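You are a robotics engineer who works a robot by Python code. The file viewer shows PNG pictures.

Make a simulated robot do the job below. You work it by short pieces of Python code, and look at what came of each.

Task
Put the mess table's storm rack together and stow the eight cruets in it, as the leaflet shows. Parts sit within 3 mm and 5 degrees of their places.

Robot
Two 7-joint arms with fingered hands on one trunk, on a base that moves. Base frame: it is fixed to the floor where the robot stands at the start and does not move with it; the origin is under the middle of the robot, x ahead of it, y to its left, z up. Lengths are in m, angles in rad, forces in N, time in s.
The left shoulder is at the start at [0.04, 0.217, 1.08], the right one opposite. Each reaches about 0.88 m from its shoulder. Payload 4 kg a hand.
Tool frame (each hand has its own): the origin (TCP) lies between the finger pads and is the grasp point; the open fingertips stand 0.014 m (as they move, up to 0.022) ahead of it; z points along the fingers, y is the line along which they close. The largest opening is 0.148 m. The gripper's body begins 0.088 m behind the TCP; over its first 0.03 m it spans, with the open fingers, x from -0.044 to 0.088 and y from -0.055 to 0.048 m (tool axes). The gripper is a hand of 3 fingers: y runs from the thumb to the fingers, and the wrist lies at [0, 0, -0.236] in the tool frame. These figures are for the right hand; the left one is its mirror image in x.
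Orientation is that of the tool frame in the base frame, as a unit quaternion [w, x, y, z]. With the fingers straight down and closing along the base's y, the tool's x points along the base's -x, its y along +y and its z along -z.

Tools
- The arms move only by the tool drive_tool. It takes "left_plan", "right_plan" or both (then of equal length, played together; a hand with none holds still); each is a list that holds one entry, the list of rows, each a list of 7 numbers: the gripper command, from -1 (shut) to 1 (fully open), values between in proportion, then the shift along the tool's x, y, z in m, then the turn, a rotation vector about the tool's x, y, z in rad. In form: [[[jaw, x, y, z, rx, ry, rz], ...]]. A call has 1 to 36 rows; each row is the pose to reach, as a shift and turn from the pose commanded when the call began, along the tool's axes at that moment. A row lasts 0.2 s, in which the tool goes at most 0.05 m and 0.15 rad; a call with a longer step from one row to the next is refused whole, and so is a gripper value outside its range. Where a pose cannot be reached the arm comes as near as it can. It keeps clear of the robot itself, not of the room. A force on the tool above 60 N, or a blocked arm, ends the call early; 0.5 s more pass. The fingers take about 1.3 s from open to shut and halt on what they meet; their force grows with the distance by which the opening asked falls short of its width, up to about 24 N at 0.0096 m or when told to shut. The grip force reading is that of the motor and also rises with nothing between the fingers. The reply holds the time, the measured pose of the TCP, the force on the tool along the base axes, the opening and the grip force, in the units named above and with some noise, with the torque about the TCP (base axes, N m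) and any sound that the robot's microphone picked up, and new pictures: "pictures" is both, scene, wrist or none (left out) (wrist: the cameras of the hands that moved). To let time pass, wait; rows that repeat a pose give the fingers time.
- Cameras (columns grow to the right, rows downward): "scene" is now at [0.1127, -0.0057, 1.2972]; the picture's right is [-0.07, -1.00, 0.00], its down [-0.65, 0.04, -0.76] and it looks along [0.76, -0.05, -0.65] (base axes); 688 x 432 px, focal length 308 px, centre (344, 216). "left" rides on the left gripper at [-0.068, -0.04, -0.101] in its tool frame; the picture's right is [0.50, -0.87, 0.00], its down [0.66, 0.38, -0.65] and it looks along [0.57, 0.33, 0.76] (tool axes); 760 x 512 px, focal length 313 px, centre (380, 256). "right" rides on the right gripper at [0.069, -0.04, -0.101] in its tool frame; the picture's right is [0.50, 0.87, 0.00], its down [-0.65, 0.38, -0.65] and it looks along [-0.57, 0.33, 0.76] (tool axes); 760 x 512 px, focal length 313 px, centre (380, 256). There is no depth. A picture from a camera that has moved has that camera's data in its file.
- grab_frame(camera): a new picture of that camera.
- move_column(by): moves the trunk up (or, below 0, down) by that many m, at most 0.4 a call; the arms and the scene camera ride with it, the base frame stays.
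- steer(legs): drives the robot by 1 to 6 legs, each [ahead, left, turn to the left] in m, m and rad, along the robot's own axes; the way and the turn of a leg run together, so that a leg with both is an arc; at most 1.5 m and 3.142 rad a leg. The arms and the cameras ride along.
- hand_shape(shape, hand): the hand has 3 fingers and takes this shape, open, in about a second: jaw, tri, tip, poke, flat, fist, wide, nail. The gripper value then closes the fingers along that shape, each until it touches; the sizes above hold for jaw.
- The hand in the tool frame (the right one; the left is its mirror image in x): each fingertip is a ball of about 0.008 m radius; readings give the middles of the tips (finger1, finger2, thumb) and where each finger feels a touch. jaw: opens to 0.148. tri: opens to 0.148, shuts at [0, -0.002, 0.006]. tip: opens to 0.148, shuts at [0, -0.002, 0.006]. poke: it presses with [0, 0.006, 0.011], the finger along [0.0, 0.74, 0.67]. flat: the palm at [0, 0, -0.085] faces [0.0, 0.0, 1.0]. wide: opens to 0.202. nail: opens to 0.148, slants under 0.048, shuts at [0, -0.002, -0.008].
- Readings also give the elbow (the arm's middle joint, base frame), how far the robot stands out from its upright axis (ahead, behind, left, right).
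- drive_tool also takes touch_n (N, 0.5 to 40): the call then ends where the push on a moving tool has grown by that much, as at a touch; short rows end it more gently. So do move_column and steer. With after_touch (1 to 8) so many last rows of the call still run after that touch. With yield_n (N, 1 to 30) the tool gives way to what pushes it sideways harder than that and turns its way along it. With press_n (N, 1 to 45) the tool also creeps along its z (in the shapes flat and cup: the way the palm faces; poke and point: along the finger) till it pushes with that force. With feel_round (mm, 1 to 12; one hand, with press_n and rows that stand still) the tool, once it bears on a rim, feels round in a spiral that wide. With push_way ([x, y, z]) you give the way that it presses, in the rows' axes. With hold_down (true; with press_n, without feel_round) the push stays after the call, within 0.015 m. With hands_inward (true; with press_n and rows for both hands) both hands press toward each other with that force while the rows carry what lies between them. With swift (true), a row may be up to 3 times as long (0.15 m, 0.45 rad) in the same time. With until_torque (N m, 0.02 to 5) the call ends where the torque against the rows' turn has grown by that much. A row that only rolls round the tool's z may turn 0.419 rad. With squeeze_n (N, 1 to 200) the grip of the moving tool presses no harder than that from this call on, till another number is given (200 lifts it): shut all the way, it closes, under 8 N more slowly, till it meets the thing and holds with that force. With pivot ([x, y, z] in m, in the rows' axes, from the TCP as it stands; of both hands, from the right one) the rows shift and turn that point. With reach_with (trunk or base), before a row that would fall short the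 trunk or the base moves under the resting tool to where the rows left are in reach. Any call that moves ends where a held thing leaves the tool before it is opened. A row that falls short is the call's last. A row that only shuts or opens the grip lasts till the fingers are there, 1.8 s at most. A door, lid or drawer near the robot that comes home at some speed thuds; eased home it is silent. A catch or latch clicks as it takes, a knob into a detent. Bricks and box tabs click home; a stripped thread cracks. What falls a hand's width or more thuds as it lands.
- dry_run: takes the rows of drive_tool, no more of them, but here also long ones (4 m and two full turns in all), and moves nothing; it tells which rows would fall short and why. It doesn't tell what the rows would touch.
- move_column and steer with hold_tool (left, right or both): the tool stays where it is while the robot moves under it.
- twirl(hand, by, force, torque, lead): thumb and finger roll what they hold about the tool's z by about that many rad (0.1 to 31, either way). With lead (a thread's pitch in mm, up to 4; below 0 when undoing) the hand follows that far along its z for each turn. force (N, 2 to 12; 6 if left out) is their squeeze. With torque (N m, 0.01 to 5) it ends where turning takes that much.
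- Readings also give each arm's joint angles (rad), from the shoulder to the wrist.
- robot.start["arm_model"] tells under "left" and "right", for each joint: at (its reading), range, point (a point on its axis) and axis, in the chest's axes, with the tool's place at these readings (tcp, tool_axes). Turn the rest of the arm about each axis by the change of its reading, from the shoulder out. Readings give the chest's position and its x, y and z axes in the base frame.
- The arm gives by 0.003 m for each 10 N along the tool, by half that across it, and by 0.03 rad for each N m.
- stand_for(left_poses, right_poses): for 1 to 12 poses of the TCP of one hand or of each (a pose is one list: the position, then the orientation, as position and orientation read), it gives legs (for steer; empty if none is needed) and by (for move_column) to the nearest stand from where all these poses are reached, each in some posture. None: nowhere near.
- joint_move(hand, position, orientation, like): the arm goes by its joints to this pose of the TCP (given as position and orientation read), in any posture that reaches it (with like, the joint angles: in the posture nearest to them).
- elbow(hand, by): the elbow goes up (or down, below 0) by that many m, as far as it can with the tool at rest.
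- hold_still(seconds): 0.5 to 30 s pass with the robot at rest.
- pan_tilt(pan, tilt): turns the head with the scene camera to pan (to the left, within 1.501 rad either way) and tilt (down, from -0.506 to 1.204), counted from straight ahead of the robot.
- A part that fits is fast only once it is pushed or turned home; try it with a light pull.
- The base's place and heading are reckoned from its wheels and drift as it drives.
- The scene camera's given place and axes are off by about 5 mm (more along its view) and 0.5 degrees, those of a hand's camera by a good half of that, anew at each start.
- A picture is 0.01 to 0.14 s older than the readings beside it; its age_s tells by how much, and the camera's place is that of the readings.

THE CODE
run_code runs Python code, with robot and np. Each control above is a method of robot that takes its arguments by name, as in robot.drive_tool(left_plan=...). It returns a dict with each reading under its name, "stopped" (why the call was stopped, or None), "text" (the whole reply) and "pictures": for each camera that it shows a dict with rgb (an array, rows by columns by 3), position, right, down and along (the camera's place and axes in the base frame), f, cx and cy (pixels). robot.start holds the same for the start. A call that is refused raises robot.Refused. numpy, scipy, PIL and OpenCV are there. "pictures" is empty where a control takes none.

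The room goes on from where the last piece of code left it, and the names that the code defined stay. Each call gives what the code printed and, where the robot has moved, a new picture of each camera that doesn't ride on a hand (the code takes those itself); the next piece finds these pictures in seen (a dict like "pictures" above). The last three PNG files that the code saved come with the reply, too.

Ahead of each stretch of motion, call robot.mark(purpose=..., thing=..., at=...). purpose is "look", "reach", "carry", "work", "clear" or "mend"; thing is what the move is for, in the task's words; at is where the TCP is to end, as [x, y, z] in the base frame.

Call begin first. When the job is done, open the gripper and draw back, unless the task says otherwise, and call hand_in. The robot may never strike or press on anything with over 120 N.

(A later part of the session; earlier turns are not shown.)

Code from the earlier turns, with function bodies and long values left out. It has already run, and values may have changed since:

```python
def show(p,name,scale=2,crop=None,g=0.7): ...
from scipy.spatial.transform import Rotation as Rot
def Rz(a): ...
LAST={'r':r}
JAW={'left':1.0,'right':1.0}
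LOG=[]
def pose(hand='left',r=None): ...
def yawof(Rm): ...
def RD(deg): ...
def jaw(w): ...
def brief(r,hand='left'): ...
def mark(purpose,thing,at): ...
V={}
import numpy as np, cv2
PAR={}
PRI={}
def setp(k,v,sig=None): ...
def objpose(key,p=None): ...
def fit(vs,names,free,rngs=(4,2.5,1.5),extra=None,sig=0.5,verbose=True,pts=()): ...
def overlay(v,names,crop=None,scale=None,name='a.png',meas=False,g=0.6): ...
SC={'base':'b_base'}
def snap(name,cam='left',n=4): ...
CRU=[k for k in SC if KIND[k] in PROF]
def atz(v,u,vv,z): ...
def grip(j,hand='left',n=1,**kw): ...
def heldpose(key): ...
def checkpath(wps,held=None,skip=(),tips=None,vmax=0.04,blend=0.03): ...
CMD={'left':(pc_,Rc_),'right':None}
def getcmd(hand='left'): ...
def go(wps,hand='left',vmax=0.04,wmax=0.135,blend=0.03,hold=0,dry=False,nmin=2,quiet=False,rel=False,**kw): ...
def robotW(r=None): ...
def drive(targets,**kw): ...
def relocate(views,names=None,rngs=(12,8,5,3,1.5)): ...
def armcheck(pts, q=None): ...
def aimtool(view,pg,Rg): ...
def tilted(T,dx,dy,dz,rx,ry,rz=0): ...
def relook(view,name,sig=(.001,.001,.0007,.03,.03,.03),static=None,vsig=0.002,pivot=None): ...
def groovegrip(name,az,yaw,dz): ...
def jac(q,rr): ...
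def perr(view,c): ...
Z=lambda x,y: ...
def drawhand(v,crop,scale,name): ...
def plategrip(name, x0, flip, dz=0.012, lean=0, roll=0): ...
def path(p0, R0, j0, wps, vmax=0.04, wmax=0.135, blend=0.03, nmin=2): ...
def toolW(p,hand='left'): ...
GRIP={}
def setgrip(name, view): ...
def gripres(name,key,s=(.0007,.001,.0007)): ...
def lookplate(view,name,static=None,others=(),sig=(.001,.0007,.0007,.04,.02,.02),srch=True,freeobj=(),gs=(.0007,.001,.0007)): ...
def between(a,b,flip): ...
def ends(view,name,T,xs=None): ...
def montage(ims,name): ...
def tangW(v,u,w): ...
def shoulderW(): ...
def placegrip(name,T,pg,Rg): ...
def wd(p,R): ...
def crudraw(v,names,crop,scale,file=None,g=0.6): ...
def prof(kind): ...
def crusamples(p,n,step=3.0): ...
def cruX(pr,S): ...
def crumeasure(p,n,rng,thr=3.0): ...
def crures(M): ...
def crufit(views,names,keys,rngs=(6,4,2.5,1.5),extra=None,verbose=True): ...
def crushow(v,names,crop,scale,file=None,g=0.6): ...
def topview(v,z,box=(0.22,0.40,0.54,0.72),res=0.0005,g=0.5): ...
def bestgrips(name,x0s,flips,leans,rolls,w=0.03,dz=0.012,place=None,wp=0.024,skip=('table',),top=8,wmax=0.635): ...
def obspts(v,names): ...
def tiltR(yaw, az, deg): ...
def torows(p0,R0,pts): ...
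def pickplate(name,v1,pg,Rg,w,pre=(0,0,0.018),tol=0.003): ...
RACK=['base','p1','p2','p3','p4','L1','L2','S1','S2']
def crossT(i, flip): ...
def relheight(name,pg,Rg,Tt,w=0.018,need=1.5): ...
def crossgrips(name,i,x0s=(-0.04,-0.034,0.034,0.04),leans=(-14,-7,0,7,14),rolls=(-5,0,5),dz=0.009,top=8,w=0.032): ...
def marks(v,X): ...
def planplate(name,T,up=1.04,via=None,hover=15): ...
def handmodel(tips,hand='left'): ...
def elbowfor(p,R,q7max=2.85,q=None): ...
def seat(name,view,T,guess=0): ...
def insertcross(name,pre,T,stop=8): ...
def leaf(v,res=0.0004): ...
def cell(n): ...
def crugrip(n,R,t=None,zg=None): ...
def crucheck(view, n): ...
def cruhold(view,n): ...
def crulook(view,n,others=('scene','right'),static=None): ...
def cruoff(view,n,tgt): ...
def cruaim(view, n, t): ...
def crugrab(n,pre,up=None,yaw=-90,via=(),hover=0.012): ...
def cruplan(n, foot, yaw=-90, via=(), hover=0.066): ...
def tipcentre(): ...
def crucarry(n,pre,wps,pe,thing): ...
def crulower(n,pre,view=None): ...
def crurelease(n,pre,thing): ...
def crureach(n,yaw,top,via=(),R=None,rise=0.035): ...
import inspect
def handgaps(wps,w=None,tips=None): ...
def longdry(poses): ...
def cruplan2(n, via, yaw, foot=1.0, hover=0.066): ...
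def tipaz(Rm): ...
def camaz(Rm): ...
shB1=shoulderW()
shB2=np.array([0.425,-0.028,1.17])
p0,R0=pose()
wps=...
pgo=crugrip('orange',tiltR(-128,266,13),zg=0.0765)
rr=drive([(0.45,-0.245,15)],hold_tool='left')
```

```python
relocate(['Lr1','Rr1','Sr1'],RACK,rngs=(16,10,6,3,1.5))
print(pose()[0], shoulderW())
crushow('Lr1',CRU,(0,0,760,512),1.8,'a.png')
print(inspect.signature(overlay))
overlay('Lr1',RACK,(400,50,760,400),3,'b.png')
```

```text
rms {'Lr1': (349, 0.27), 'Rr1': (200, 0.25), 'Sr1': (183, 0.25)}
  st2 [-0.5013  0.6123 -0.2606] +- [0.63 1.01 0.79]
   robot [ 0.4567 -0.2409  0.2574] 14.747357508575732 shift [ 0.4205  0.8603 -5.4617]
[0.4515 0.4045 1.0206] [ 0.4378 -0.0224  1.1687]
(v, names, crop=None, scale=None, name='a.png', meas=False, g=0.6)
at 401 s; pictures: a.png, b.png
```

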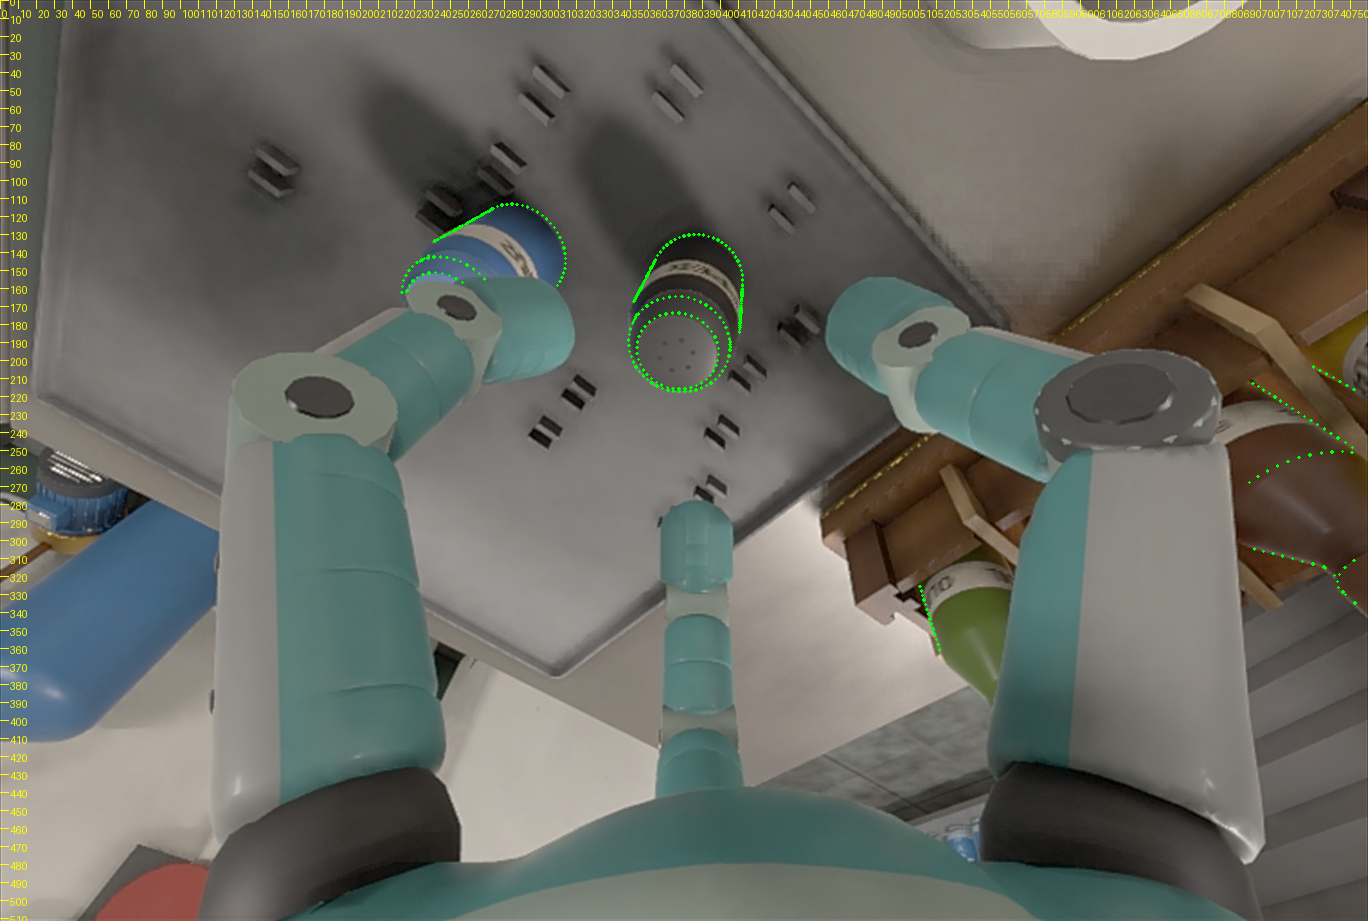

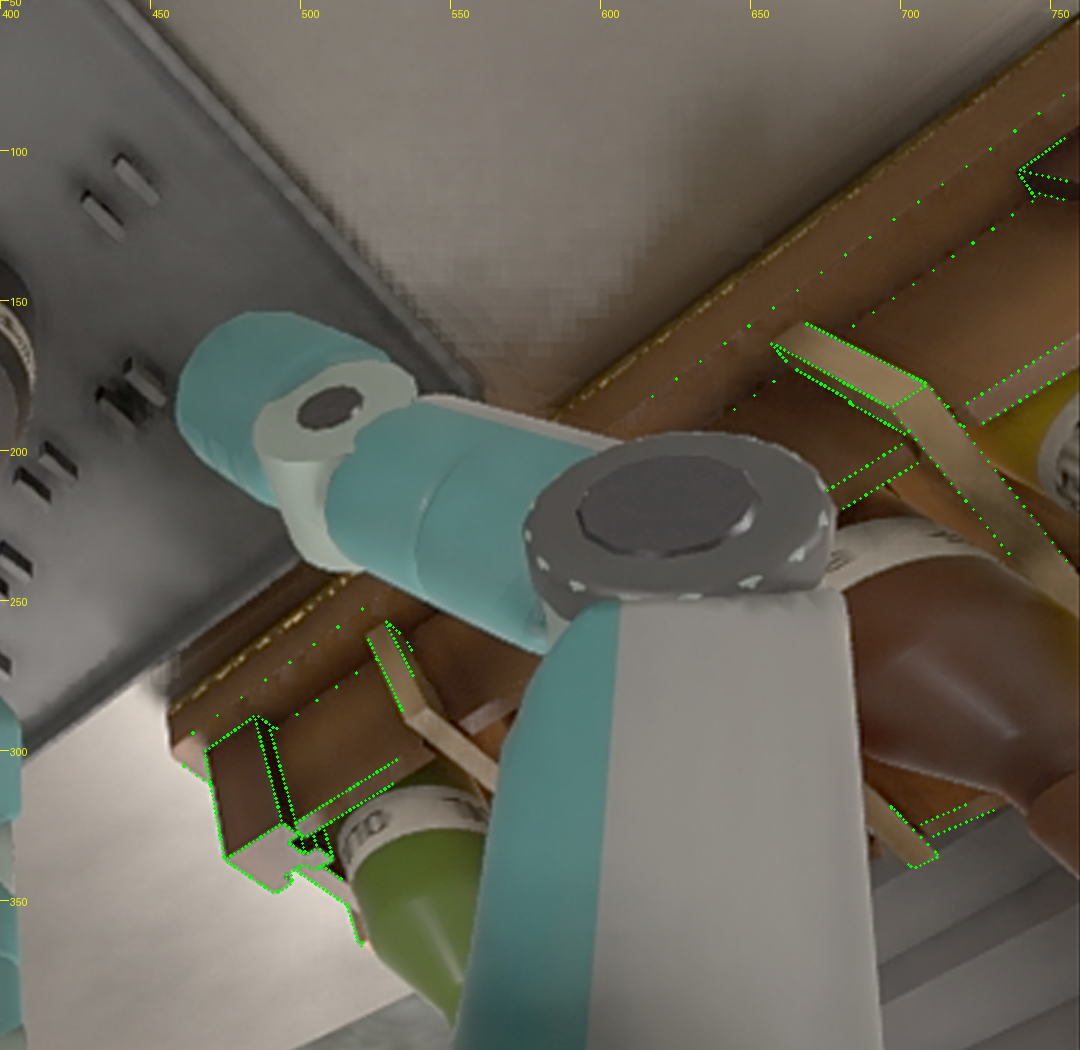

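```python
sh=shoulderW(); n='orange'; p0,R0=pose()
for dg in (10,11,12,13,14):
    Rg=tiltR(-128,267,dg); pg=crugrip(n,Rg,zg=0.0768)
    wps=[(np.array([pg[0]-0.004,pg[1]-0.05,0.99]),Rg,jaw(0.066)),(pg+[0,0,0.045],Rg,None),(pg+[0,0,0.02],Rg,None,0.015),(pg,Rg,jaw(0.066),0.007)]
    print(dg,round(wd(pg,Rg),4)); armcheck(go(wps,dry=True))
checkpath(wps)
```

```text
10 0.6427
13 rows: every row is in reach
  arm: least clearance (np.float64(0.101), 'box') ik error 0.0002 last q [ 1.44  1.43 -1.62  0.39 -1.92  1.57 -2.42] elbow [0.4241 0.3436 1.157 ]
11 0.6386
13 rows: every row is in reach
  arm: least clearance (np.float64(0.104), 'box') ik error 0.0002 last q [ 1.5   1.48 -1.69  0.49 -1.91  1.53 -2.35] elbow [0.4084 0.3428 1.1602]
12 0.6345
13 rows: every row is in reach
  arm: least clearance (np.float64(0.106), 'box') ik error 0.0002 last q [ 1.55  1.51 -1.75  0.57 -1.91  1.5  -2.29] elbow [0.3967 0.3417 1.1621]
13 0.6304
13 rows: every row is in reach
  arm: least clearance (np.float64(0.109), 'box') ik error 0.0002 last q [ 1.6   1.54 -1.8   0.63 -1.93  1.48 -2.24] elbow [0.387  0.3405 1.1631]
14 0.6264
13 rows: every row is in reach
  arm: least clearance (np.float64(0.112), 'box') ik error 0.0002 last q [ 1.65  1.56 -1.84  0.69 -1.95  1.46 -2.2 ] elbow [0.3785 0.3392 1.1632]
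  clear ('hand', 'orange') (7.2, array([0.471, 0.659, 0.907]))
  clear ('hand', 'bin') (24.6, array([0.471, 0.659, 0.907]))
  clear ('hand', 'box') (28.9, array([0.471, 0.659, 0.92 ]))
  clear ('hand', 'table') (62.1, array([0.471, 0.659, 0.907]))
  clear ('hand', 'blue') (80.1, array([0.46 , 0.52 , 1.003]))
  clear ('hand', 'black') (81.2, array([0.455, 0.446, 1.014]))
at 401 s; pictures: scene
```

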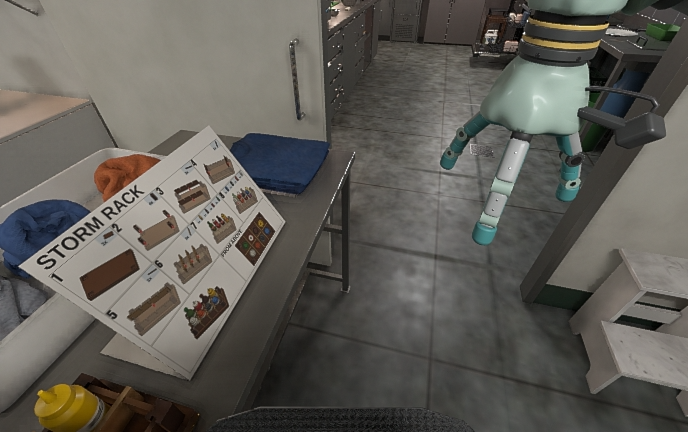

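```python
Rg=tiltR(-128,267,10); pg=crugrip(n,Rg,zg=0.0775)
wps=[(np.array([pg[0]-0.004,pg[1]-0.05,0.985]),Rg,jaw(0.066)),(pg+[0,0,0.05],Rg,None),(pg+[0,0,0.032],Rg,jaw(0.066),0.015)]
checkpath(wps); armcheck(go(wps,dry=True))
mark('reach','orange shaker',pg); go(wps)
snap('Lr2'); key='tLr2'; setp(key,PAR[SC[n]].copy(),(.01,.01,.001,.004,.004,.01)); V['Lr2']['sc'][n]=key
crufit(['Lr2'],[n],[key],rngs=(14,8,5,2.5,1.5)); print(PAR[key]-PAR[SC[n]], getcmd()[0]-pose()[0])
crushow('Lr2',CRU,(0,0,760,512),1.8,'a.png')
```

```text
clear ('hand', 'orange') (19.1, array([0.471, 0.66 , 0.94 ]))
  clear ('hand', 'box') (24.7, array([0.471, 0.66 , 0.943]))
  clear ('hand', 'bin') (33.5, array([0.471, 0.66 , 0.94 ]))
  clear ('hand', 'box2') (76.8, array([0.471, 0.66 , 0.943]))
  clear ('hand', 'blue') (78.3, array([0.461, 0.522, 1.   ]))
  clear ('hand', 'black') (80.3, array([0.455, 0.448, 1.013]))
10 rows: every row is in reach
  arm: least clearance (np.float64(0.116), 'box2') ik error 0.0002 last q [ 1.61  1.45 -1.62  0.41 -2.12  1.68 -2.46] elbow [0.4205 0.3436 1.1704]
t=404.5 stop=None p=[0.4709 0.6587 0.94  ] yaw=-128.19 z-axis=[ 0.0069  0.1727 -0.985 ] F=[-0.6, 0.0, -0.2] w=0.0638 gf=0.0 q=[1.517, 1.489, -1.454, 0.497, -2.201, 1.716, -2.426] elbow=[0.4075 0.3414 1.1686]
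   > left joints allow a turn about the tool's z of: [0.524, -5.411]
Traceback (most recent call last):
  File "code201", line 5, in <module>
    snap('Lr2'); key='tLr2'; setp(key,PAR[SC[n]].copy(),(.01,.01,.001,.004,.004,.01)); V['Lr2']['sc'][n]=key
                             ~~~~^^^^^^^^^^^^^^^^^^^^^^^^^^^^^^^^^^^^^^^^^^^^^^^^^^^^
ValueError: operands could not be broadcast together with remapped shapes [original->remapped]: (6,)  and requested shape (3,)
at 404 s; pictures: scene
```

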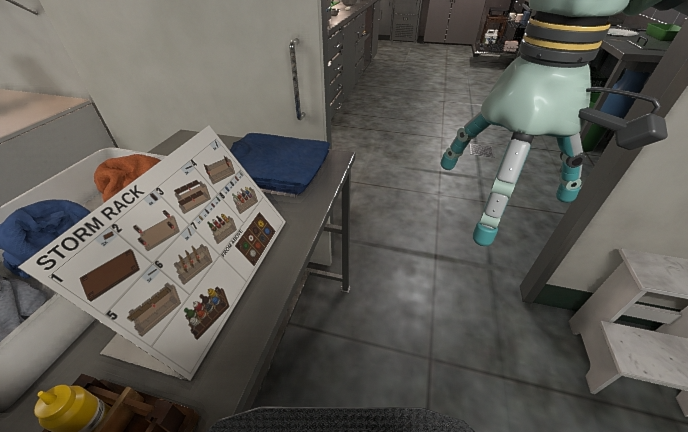

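```python
print(PAR[SC[n]])
key='tLr2'; PRI.pop(key,None); setp(key,PAR[SC[n]].copy()); V['Lr2']['sc'][n]=key
crufit(['Lr2'],[n],[key],rngs=(14,8,5,2.5,1.5)); print(PAR[key]-PAR[SC[n]], getcmd()[0]-pose()[0])
# with height and lean free
setp('u_Lr2',np.r_[objpose(key)[0],0,0,0],(.01,.01,.003,.01,.01,.01)); V['Lr2']['sc'][n]='u_Lr2'
crufit(['Lr2'],[n],['u_Lr2'],rngs=(4,2.5,1.5)); print(PAR['u_Lr2'])
crushow('Lr2',CRU,(0,0,760,512),1.8,'a.png')
```

```text
[0.4714 0.6608 0.    ]
   Lr2 orange 138 med 0.30;
[-0.0005  0.0006 -0.0078] [ 0.0004  0.001  -0.0004]
Traceback (most recent call last):
  File "code202", line 6, in <module>
    crufit(['Lr2'],[n],['u_Lr2'],rngs=(4,2.5,1.5)); print(PAR['u_Lr2'])
    ~~~~~~^^^^^^^^^^^^^^^^^^^^^^^^^^^^^^^^^^^^^^^^
  File "code92", line 63, in crufit
    s=least_squares(f,np.concatenate([PAR[k] for k in keys]),x_scale=0.001,loss='cauchy',f_scale=max(0.5,rng/4),max_nfev=12); f(s.x)
  File "code92", line 62, in f
    return np.concatenate([crures(M),(x-x00)/0.05]+pr+([extra()*0.5] if extra else []))
                           ~~~~~~^^^
  File "code92", line 54, in crures
    return np.concatenate(r)
           ~~~~~~~~~~~~~~^^^
ValueError: need at least one array to concatenate
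at 404 s; pictures: none, as the robot has not moved
```

```python
V['Lr2']['sc'][n]='tLr2'
setp('f_Lr2',np.r_[objpose('tLr2')[0],0,0,0],(.01,.01,.003,.01,.01,.01)); V['Lr2']['sc'][n]='f_Lr2'
print(objpose('f_Lr2'))
crufit(['Lr2'],[n],['f_Lr2'],rngs=(4,2.5,1.5)); print(PAR['f_Lr2'], PAR['pf_shaker'])
crushow('Lr2',CRU,(0,0,760,512),1.8,'a.png')
```

```text
(array([0.4709, 0.6614, 0.8241]), array([[1., 0., 0.],
       [0., 1., 0.],
       [0., 0., 1.]]))
   Lr2 orange 145 med 0.24;
[ 0.4704  0.6614  0.8232  0.0013  0.0018 -0.0003] [0.025  0.067  0.0215 0.074  0.0845 0.017  0.0904]
at 404 s; pictures: a.png
```

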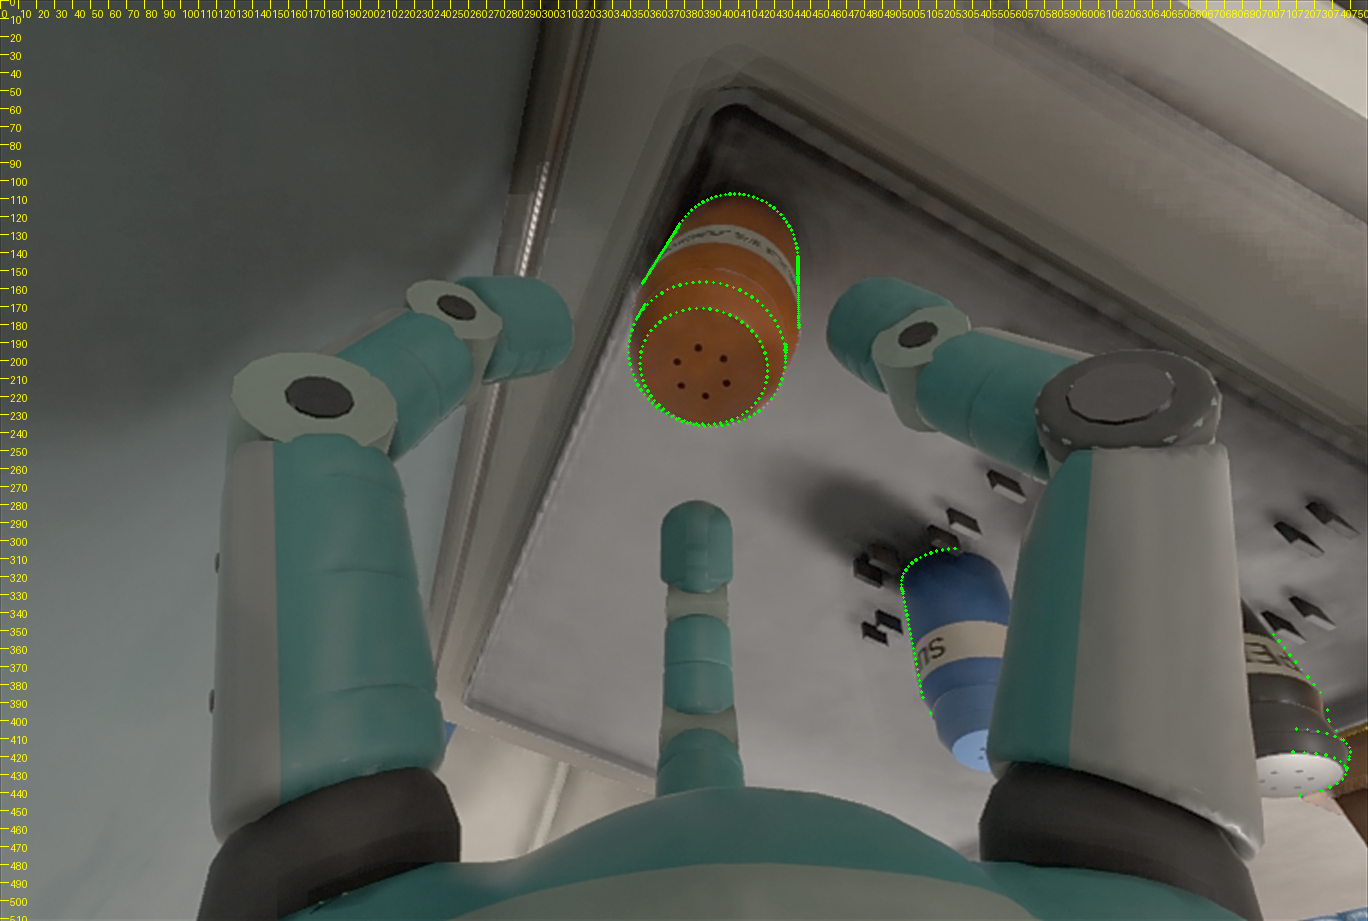

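```python
SC[n]='tLr2'; V['Lr2']['sc'][n]='tLr2'
pg=crugrip(n,Rg,t=np.array([0.4707,0.6614,0.8237]),zg=0.0778)
wps=[(pg+[0,0,0.015],Rg,None,0.012),(pg,Rg,jaw(0.066),0.007)]
go(wps,dry=True); go(wps); e=crucheck('Ls1',n)
tt,Rt=toolW(V['Ls1']); print(getcmd()[0]-pose()[0], [(tt+Rt@np.array([0.0275*np.cos(a),0.0275*np.sin(a),0.006]))[2]-0.8237 for a in np.radians([150,30,270])])
crushow('Ls1',CRU,(130,0,630,400),2.4,'a.png')
```

```text
6 rows: every row is in reach
t=406.1 stop=None p=[0.4706 0.6607 0.9083] yaw=-128.03 z-axis=[ 0.0048  0.1721 -0.9851] F=[0.1, -0.4, 0.4] w=0.0638 gf=0.0 q=[1.363, 1.454, -1.456, 0.422, -2.014, 1.599, -2.416] elbow=[0.4179 0.3442 1.159 ]
   > left joints allow a turn about the tool's z of: [0.524, -5.411]
   Ls1 orange 186 med 0.24;
   cruet from the tips' middle, mm [ 0.2 -0.8  0.8] model [-0.1 -0.5]
[ 0.     -0.0003 -0.0009] [np.float64(0.08338515849325534), np.float64(0.07676072396041733), np.float64(0.07592134725944555)]
at 406 s; pictures: scene, a.png
```

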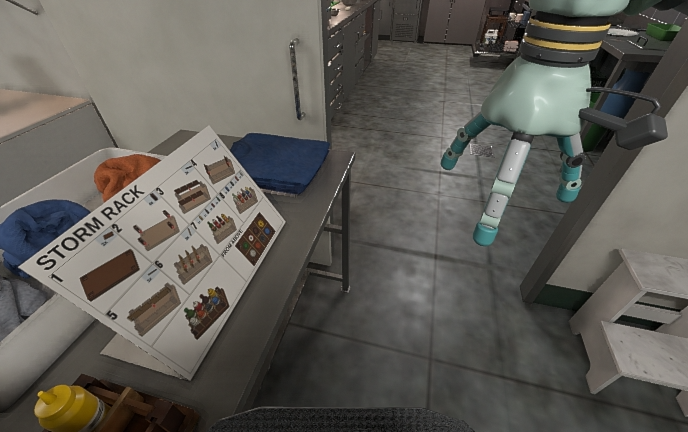

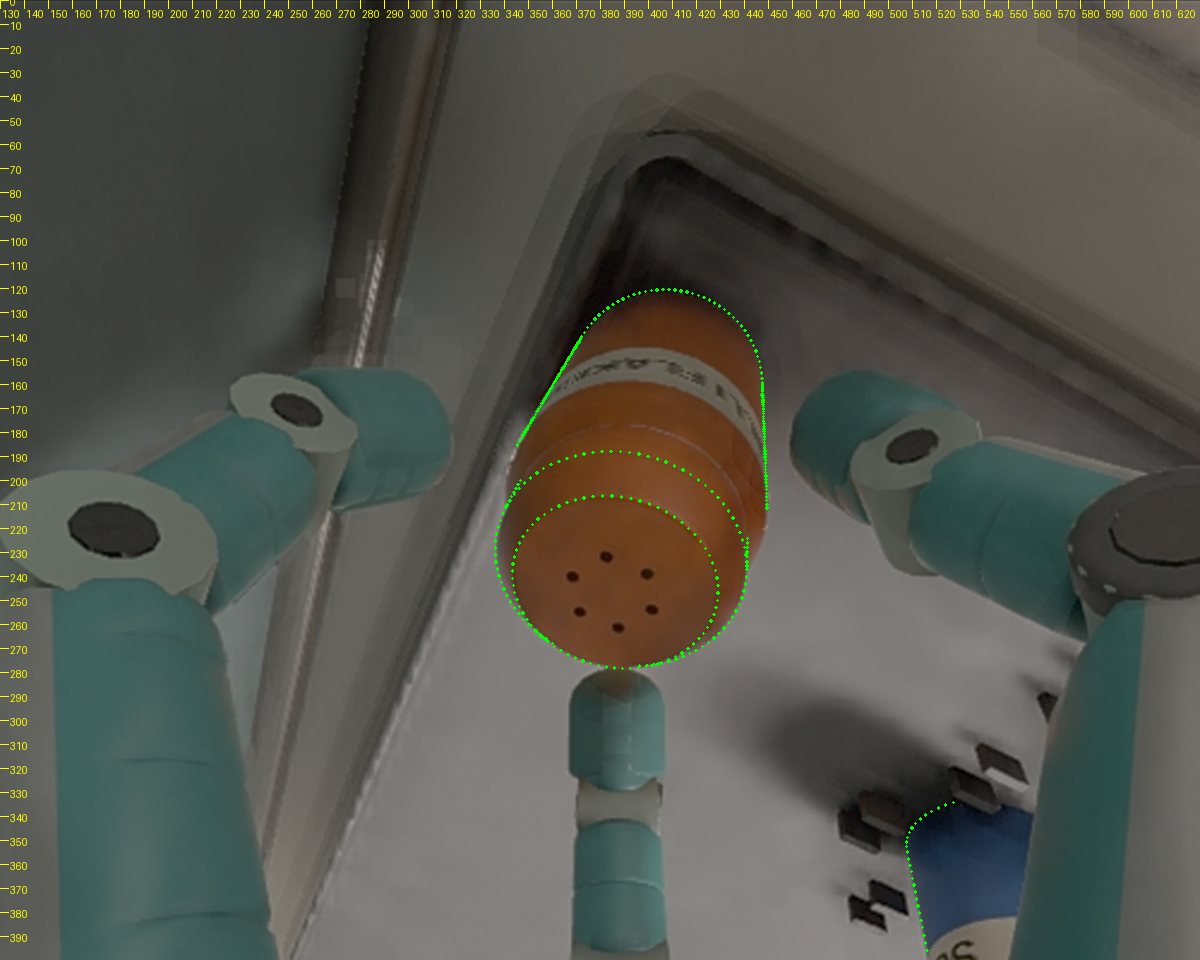

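```python
c0,Rc0=getcmd(); d=Rc0.T@np.array([0,0,-0.001]); j0=float(JAW['left'])
rr=robot.drive_tool(left_plan=[[[j0,*map(float,d),0,0,0],[-1,*map(float,d),0,0,0]]],squeeze_n=4); LAST['r']=rr; LOG.append(rr); JAW['left']=-1
if CMD['left'] is not None: CMD['left']=(CMD['left'][0]+CMD['left'][1]@d,CMD['left'][1])
brief(rr); print(rr['left_fingertips'])
pre='Ls'
grip(-1,squeeze_n=200)
snap(pre+'2'); V[pre+'2']['sc'][n]=SC[n]='t'+pre+'1'; cruhold(pre+'2',n); V[pre+'2']['sc'][n]=SC[n]
key='h_'+pre+'2'; setp(key,PAR[SC[n]].copy(),(.003,.003,.002,.06,.06,.01)); SC[n]=key; V[pre+'2']['sc'][n]=key
crufit([pre+'2'],[n],[key],rngs=(6,3,1.5),extra=lambda:gripres(n,key,(.0015,.0015,.002)))
t,Rm=objpose(key,V[pre+'2']); print('   foot',t,'lean',np.degrees(Rm[:2,2]),'slip',gripres(n,key,(.001,)*3))
crushow(pre+'2',CRU,(130,0,630,400),2.4,'a.png')
```

```text
t=407.9 stop=None p=[0.4709 0.6593 0.9063] yaw=-128.19 z-axis=[ 0.005   0.172  -0.9851] F=[-0.1, 0.4, -0.1] w=0.0389 gf=3.1 q=[1.351, 1.466, -1.456, 0.449, -2.005, 1.593, -2.398] elbow=[0.4133 0.3437 1.1591]
   > left_touch: [[-0.019, 0.0113, 0.0049], [0.0189, 0.0125, 0.0062], [-0.0003, -0.0202, 0.0075]]
   > left joints allow a turn about the tool's z of: [0.524, -5.411]
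[[-0.0252, 0.0148, 0.0057], [0.0257, 0.0148, 0.0045], [0.0003, -0.025, 0.0057]]
t=408.7 stop=None p=[0.4709 0.6589 0.9063] yaw=-128.08 z-axis=[ 0.0074  0.1707 -0.9853] F=[0.8, -0.2, 0.4] w=0.0369 gf=16.9 q=[1.351, 1.466, -1.456, 0.449, -2.004, 1.593, -2.398] elbow=[0.4133 0.3437 1.1591]
   > left_mean force: [0.09, 0.0, 0.03]
   > left_touch: [[-0.0194, 0.0118, 0.0047], [0.019, 0.0116, 0.006], [-0.0002, -0.0187, 0.0072]]
   > right_mean force: [0.2, 0.06, 0.22]
   > left joints allow a turn about the tool's z of: [0.524, -5.411]
   tips [[-0.023, 0.0154, 0.0061], [0.0246, 0.0137, 0.0048], [0.0008, -0.0241, 0.0059]] torque [-0.05, -0.04, 0.03]
   Ls2 orange 151 med 0.19;
   foot [0.4687 0.6623 0.8235] lean [ 0.1455 -1.0148] slip [ 0.1843  2.3724 -1.8697]
at 409 s; pictures: scene, a.png
```

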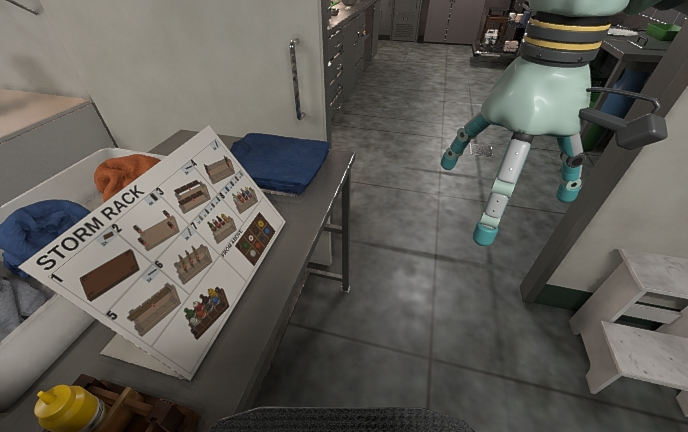

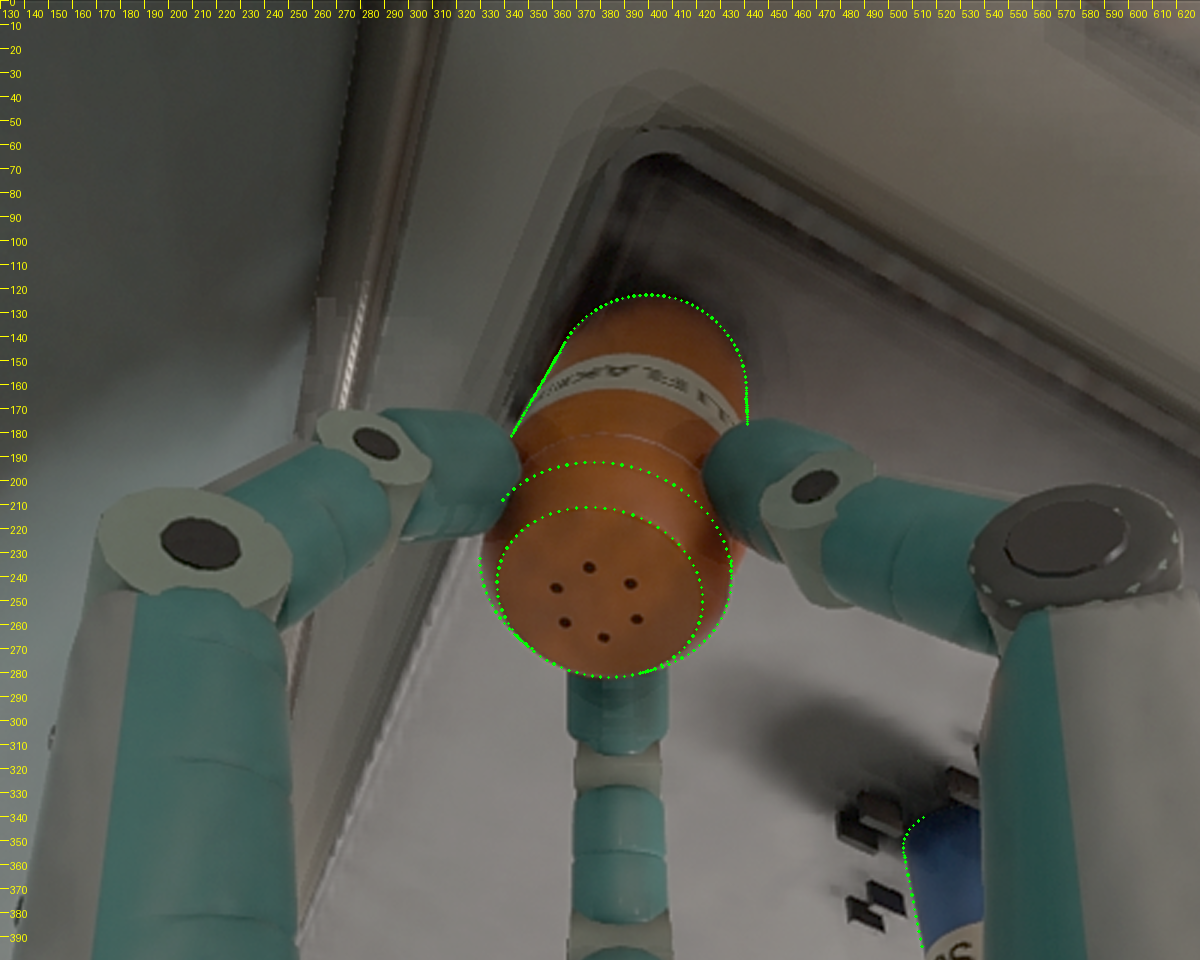

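```python
GRIP[n]=(GRIP[n][0],tipcentre())
mark('carry','orange shaker',cell(n)+[0,0,0.084])
p0,R0=getcmd(); rr=go([(p0+[0,-0.001,0.012],R0,-1,0.008),(p0+[0,-0.004,0.025],R0,-1,0.015)]); print(rr['left_fingertips'])
snap('Ls2b'); key='h_Ls2b'; setp(key,PAR[SC[n]].copy(),(.003,.003,.002,.1,.1,.01)); SC[n]=key; V['Ls2b']['sc'][n]=key
crufit(['Ls2b'],[n],[key],rngs=(10,6,3,1.5))
t,Rm=objpose(key,V['Ls2b']); print('   foot',t,'lean',np.degrees(Rm[:2,2]),'slip',gripres(n,key,(.001,)*3), PAR[key], PAR['h_Ls2'])
crushow('Ls2b',CRU,(130,0,630,400),2.4,'a.png')
```

```text
t=410.1 stop=None p=[0.4695 0.6575 0.9318] yaw=-128.08 z-axis=[ 0.0055  0.1701 -0.9854] F=[1.0, -0.7, -1.6] w=0.0372 gf=24.0 q=[1.456, 1.506, -1.44, 0.534, -2.15, 1.684, -2.389] elbow=[0.3967 0.3419 1.1654]
   > left_touch: [[-0.0197, 0.0116, 0.0047], [0.0195, 0.0113, 0.0055], [-0.0001, -0.019, 0.0055]]
   > left joints allow a turn about the tool's z of: [0.524, -5.411]
[[-0.024, 0.0146, 0.0059], [0.0233, 0.014, 0.0051], [0.0005, -0.0231, 0.0052]]
   Ls2b orange 146 med 0.18;
   foot [0.4675 0.6622 0.8494] lean [ 0.1114 -1.9104] slip [-0.4409 -0.2129 -2.8773] [ 0.0089  0.0039 -0.082   0.0794 -0.1144  2.2198] [ 0.0102  0.0045 -0.0822  0.0876 -0.1273  2.2199]
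at 410 s; pictures: scene, a.png
```

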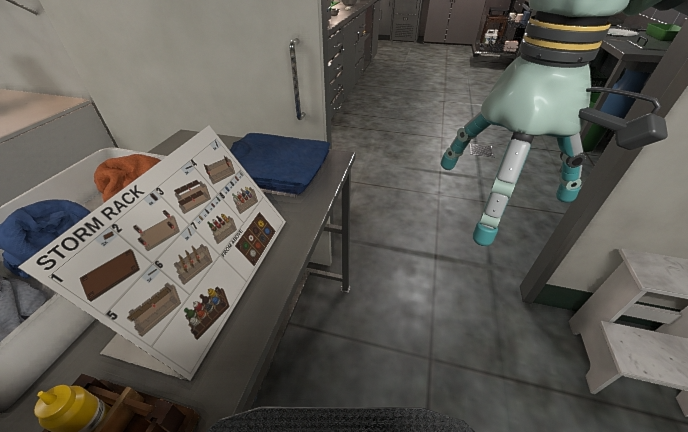

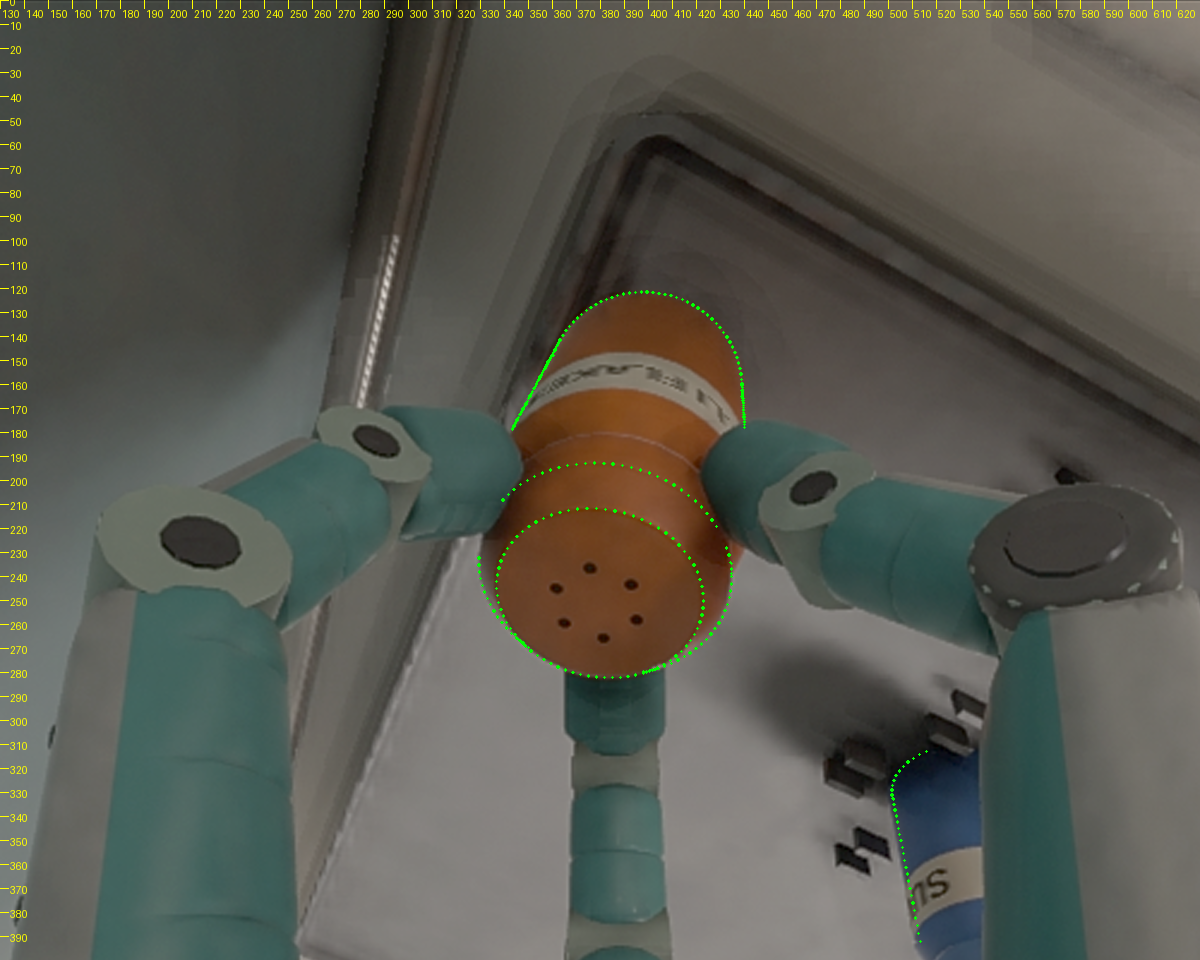

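```python
def upright(n,yaw):
    p0,R0=pose(); th,Rh=heldpose(SC[n]); z=(R0@Rh)[:,2]; a=np.cross(z,[0,0,1.]); Ru=Rot.from_rotvec(a/max(np.linalg.norm(a),1e-9)*np.arcsin(np.linalg.norm(a))).as_matrix()
    return Rz(np.radians(yaw-yawof(R0)))@Ru@R0, th
Rp,th=upright(n,-70); Rq,_=upright(n,-118); p0,R0=getcmd()
wps=[(p0+[0,-0.035,0.05],Rq,-1,0.03),(np.array([0.455,0.35,0.985])-Rp@th,Rp,-1)]
checkpath(wps,held=n); handgaps(wps,tips=LAST['r']['left_fingertips']); armcheck(go(wps,dry=True,vmax=0.035))
```

```text
clear ('hand', 'box') (32.4, array([0.47 , 0.655, 0.935]))
  clear ('hand', 'bin') (40.5, array([0.47 , 0.655, 0.935]))
  clear ('orange', 'black') (45.3, array([0.462, 0.437, 1.04 ]))
  clear ('orange', 'blue') (56.9, array([0.465, 0.494, 1.022]))
  clear ('hand', 'box2') (85.6, array([0.47 , 0.655, 0.935]))
  clear ('hand', 'table') (94.3, array([0.47 , 0.655, 0.935]))
  hand box (32.4, array([0.47 , 0.655, 0.935]))
  hand bin (40.5, array([0.47 , 0.655, 0.935]))
  hand box2 (85.6, array([0.47 , 0.655, 0.935]))
  hand table (94.3, array([0.47 , 0.655, 0.935]))
  hand blue (102.3, array([0.467, 0.537, 1.008]))
12 rows: every row is in reach
  arm: least clearance (np.float64(0.121), 'green') ik error 0.0002 last q [ 1.5   1.99 -1.05  2.1  -2.67  2.83 -1.03] elbow [0.2321 0.2821 1.1916]
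at 410 s; pictures: scene
```

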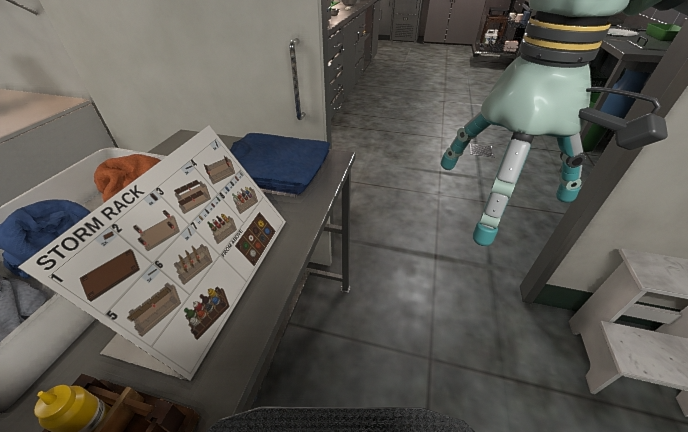

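```python
wps=[(p0+[0,-0.035,0.05],Rq,-1,0.03),(np.array([0.465,0.41,0.972])-Rp@th,Rp,-1)]
checkpath(wps,held=n); armcheck(go(wps,dry=True,vmax=0.035))
go(wps,vmax=0.035)
rr=drive([(0.25,-0.2535,28)],hold_tool='left'); print(rr['left_fingertips'])
snap('Lt1'); snap('Rt1','right'); snap('St1','scene')
relocate(['Lt1','Rt1','St1'],RACK,rngs=(16,10,6,3,1.5)); sh=shoulderW(); print(pose()[0],sh)
crushow('Lt1',CRU,(0,0,760,512),1.8,'a.png')
overlay('St1',RACK,(60,170,340,432),4,'b.png')
```

```text
clear ('hand', 'box') (32.3, array([0.47 , 0.655, 0.935]))
  clear ('hand', 'bin') (40.4, array([0.47 , 0.655, 0.935]))
  clear ('orange', 'black') (52.1, array([0.468, 0.439, 1.045]))
  clear ('orange', 'blue') (62.2, array([0.469, 0.495, 1.025]))
  clear ('hand', 'box2') (85.6, array([0.47 , 0.655, 0.935]))
  clear ('hand', 'table') (94.2, array([0.47 , 0.655, 0.935]))
10 rows: every row is in reach
  arm: least clearance (np.float64(0.121), 'green') ik error 0.0002 last q [ 1.52  1.93 -1.14  1.89 -2.71  2.71 -1.11] elbow [0.2526 0.2954 1.1864]
t=412.7 stop=None p=[0.4668 0.4092 1.0578] yaw=-69.70 z-axis=[-0.1112  0.0793 -0.9906] F=[0.5, 0.4, -1.4] w=0.0371 gf=24.0 q=[1.25, 1.993, -0.998, 1.887, -2.372, 2.386, -0.869] elbow=[0.244  0.2818 1.2231]
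   > left_touch: [[-0.0201, 0.0122, 0.0049], [0.0188, 0.012, 0.0063], [-0.0002, -0.0192, 0.0062]]
   > left joints allow a turn about the tool's z of: [2.269, -4.189]
t=415.1 stop=None p=[0.4663 0.41   1.0566] yaw=-69.69 z-axis=[-0.1083  0.0766 -0.9912] F=[-0.5, -0.5, -1.8] w=0.0371 gf=23.9 q=[0.944, 1.696, -0.62, 1.81, -2.56, 2.576, -0.873] elbow=[0.2345 0.3183 1.2095]
   > left_touch: [[-0.0191, 0.0112, 0.005], [0.0191, 0.0118, 0.0061], [0.0004, -0.0195, 0.006]]
   > cut short: leg 1
   robot [ 0.3923 -0.2402  0.3234] 18.52887895643916
[[-0.0227, 0.0144, 0.0058], [0.0233, 0.014, 0.0051], [0.0005, -0.0231, 0.0052]]
rms {'Lt1': (275, 0.28), 'Rt1': (195, 0.2), 'St1': (389, 0.22)}
  st3 [-0.502   0.6117 -0.2604] +- [0.66 1.04 0.88]
   robot [ 0.3917 -0.2406  0.3236] 18.538240436310048 shift [-0.5706 -0.4238  0.1634]
[0.4656 0.4096 1.0566] [ 0.3561 -0.0238  1.1706]
at 415 s; pictures: scene, a.png, b.png
```

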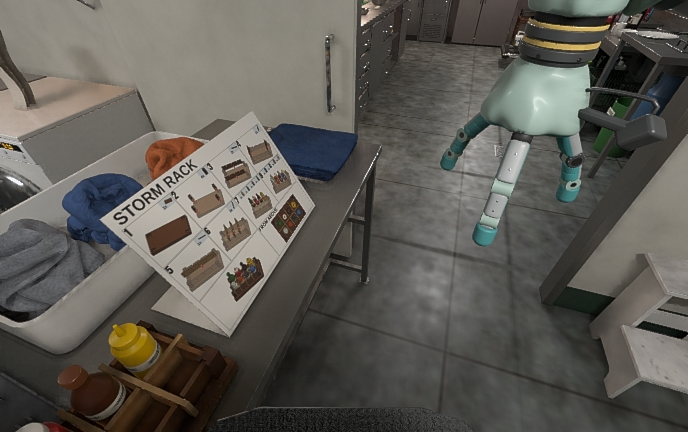

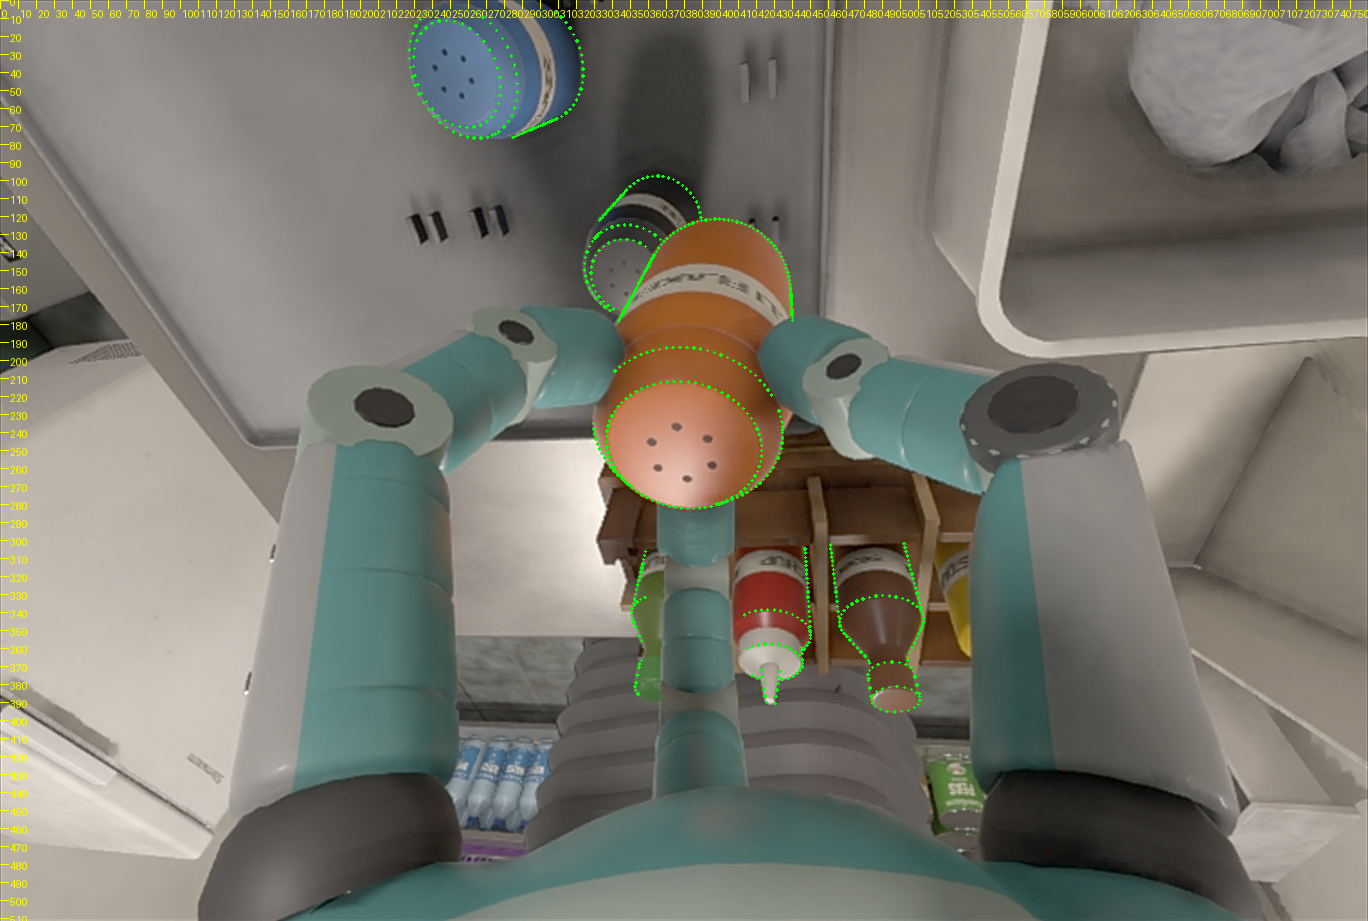

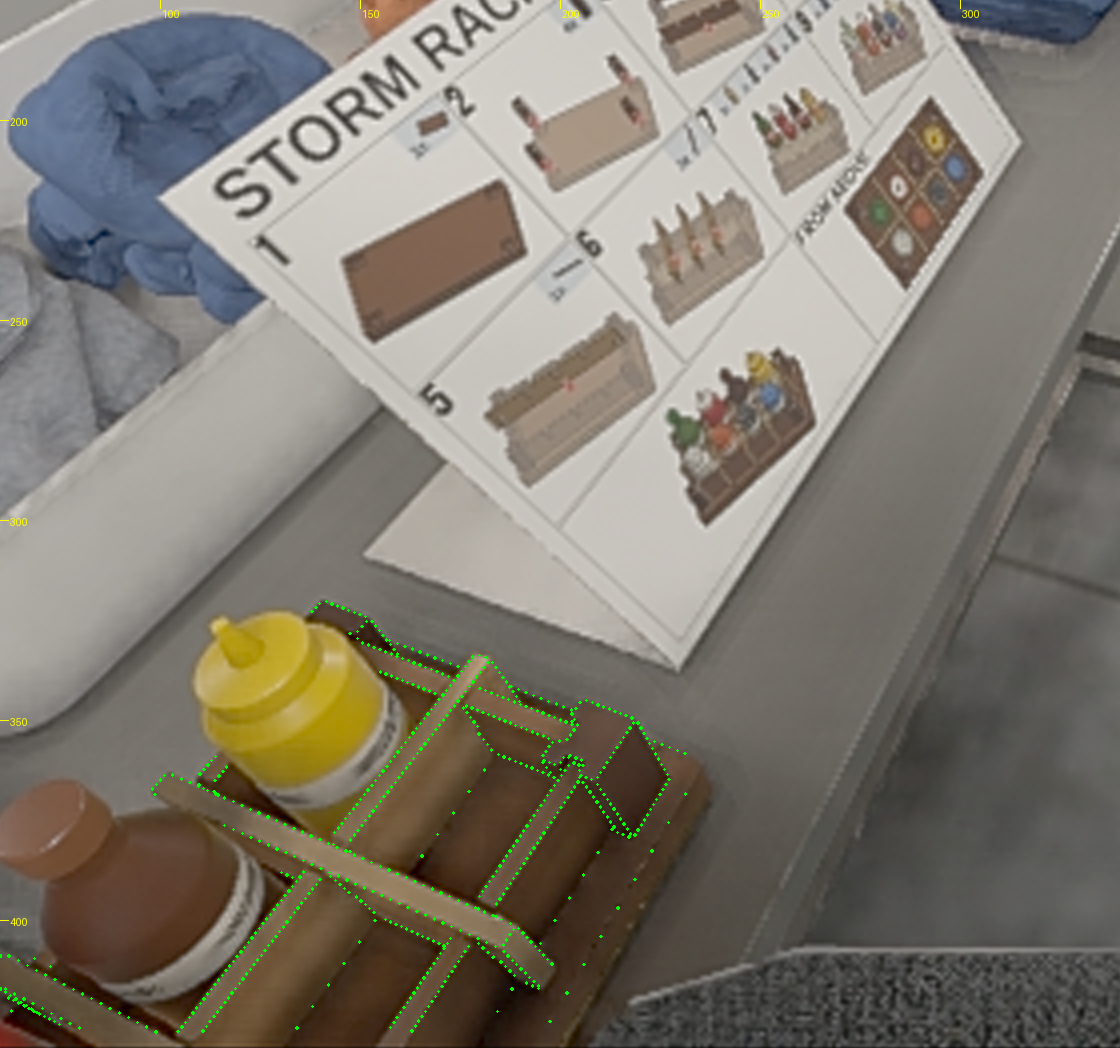

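```python
rr=drive([(0.25,-0.2535,27)]); print(rr['left_fingertips'], rr['text'].split('head pan')[1])
snap('Lt2'); snap('Rt2','right'); snap('St2','scene')
relocate(['Lt2','Rt2','St2'],RACK,rngs=(16,10,6,3,1.5)); sh=shoulderW(); print(pose()[0],sh)
key='h_Lt2'; setp(key,PAR[SC[n]].copy(),(.003,.003,.002,.1,.1,.01)); SC[n]=key; V['Lt2']['sc'][n]=key
crufit(['Lt2'],[n],[key],rngs=(6,3,1.5)); print(PAR[key])
crushow('Lt2',CRU,(0,0,760,512),1.8,'a.png')
overlay('St2',RACK,(60,170,340,432),4,'b.png')
```

```text
t=417.4 stop=None p=[0.2298 0.399  1.0569] yaw=-61.20 z-axis=[-0.1211  0.059  -0.9909] F=[0.3, -0.3, -1.4] w=0.0371 gf=23.8 q=[0.944, 1.696, -0.62, 1.81, -2.56, 2.576, -0.874] elbow=[0.0132 0.2767 1.2072]
   > left_touch: [[-0.0183, 0.0117, 0.0045], [0.0178, 0.0116, 0.0062], [0.0005, -0.0184, 0.0056]]
   robot [ 0.2466 -0.254   0.4726] 27.075311583759316
[[-0.0227, 0.0144, 0.0058], [0.0233, 0.014, 0.0051], [0.0005, -0.0231, 0.0052]] , tilt: [-0.002, 0.719]
rms {'Lt2': (372, 0.26), 'Rt2': (327, 0.32), 'St2': (683, 0.23)}
  st4 [-0.5022  0.6093 -0.2574] +- [0.58 0.83 0.72]
   robot [ 0.249  -0.2541  0.4756] 27.250724364739103 shift [ 2.4413 -0.1323  3.0615]
[0.2303 0.3988 1.0569] [ 0.1867 -0.0431  1.1701]
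   Lt2 orange 180 med 0.20;
[ 0.009   0.0037 -0.082   0.0784 -0.1137  2.2199]
at 417 s; pictures: scene, a.png, b.png
```

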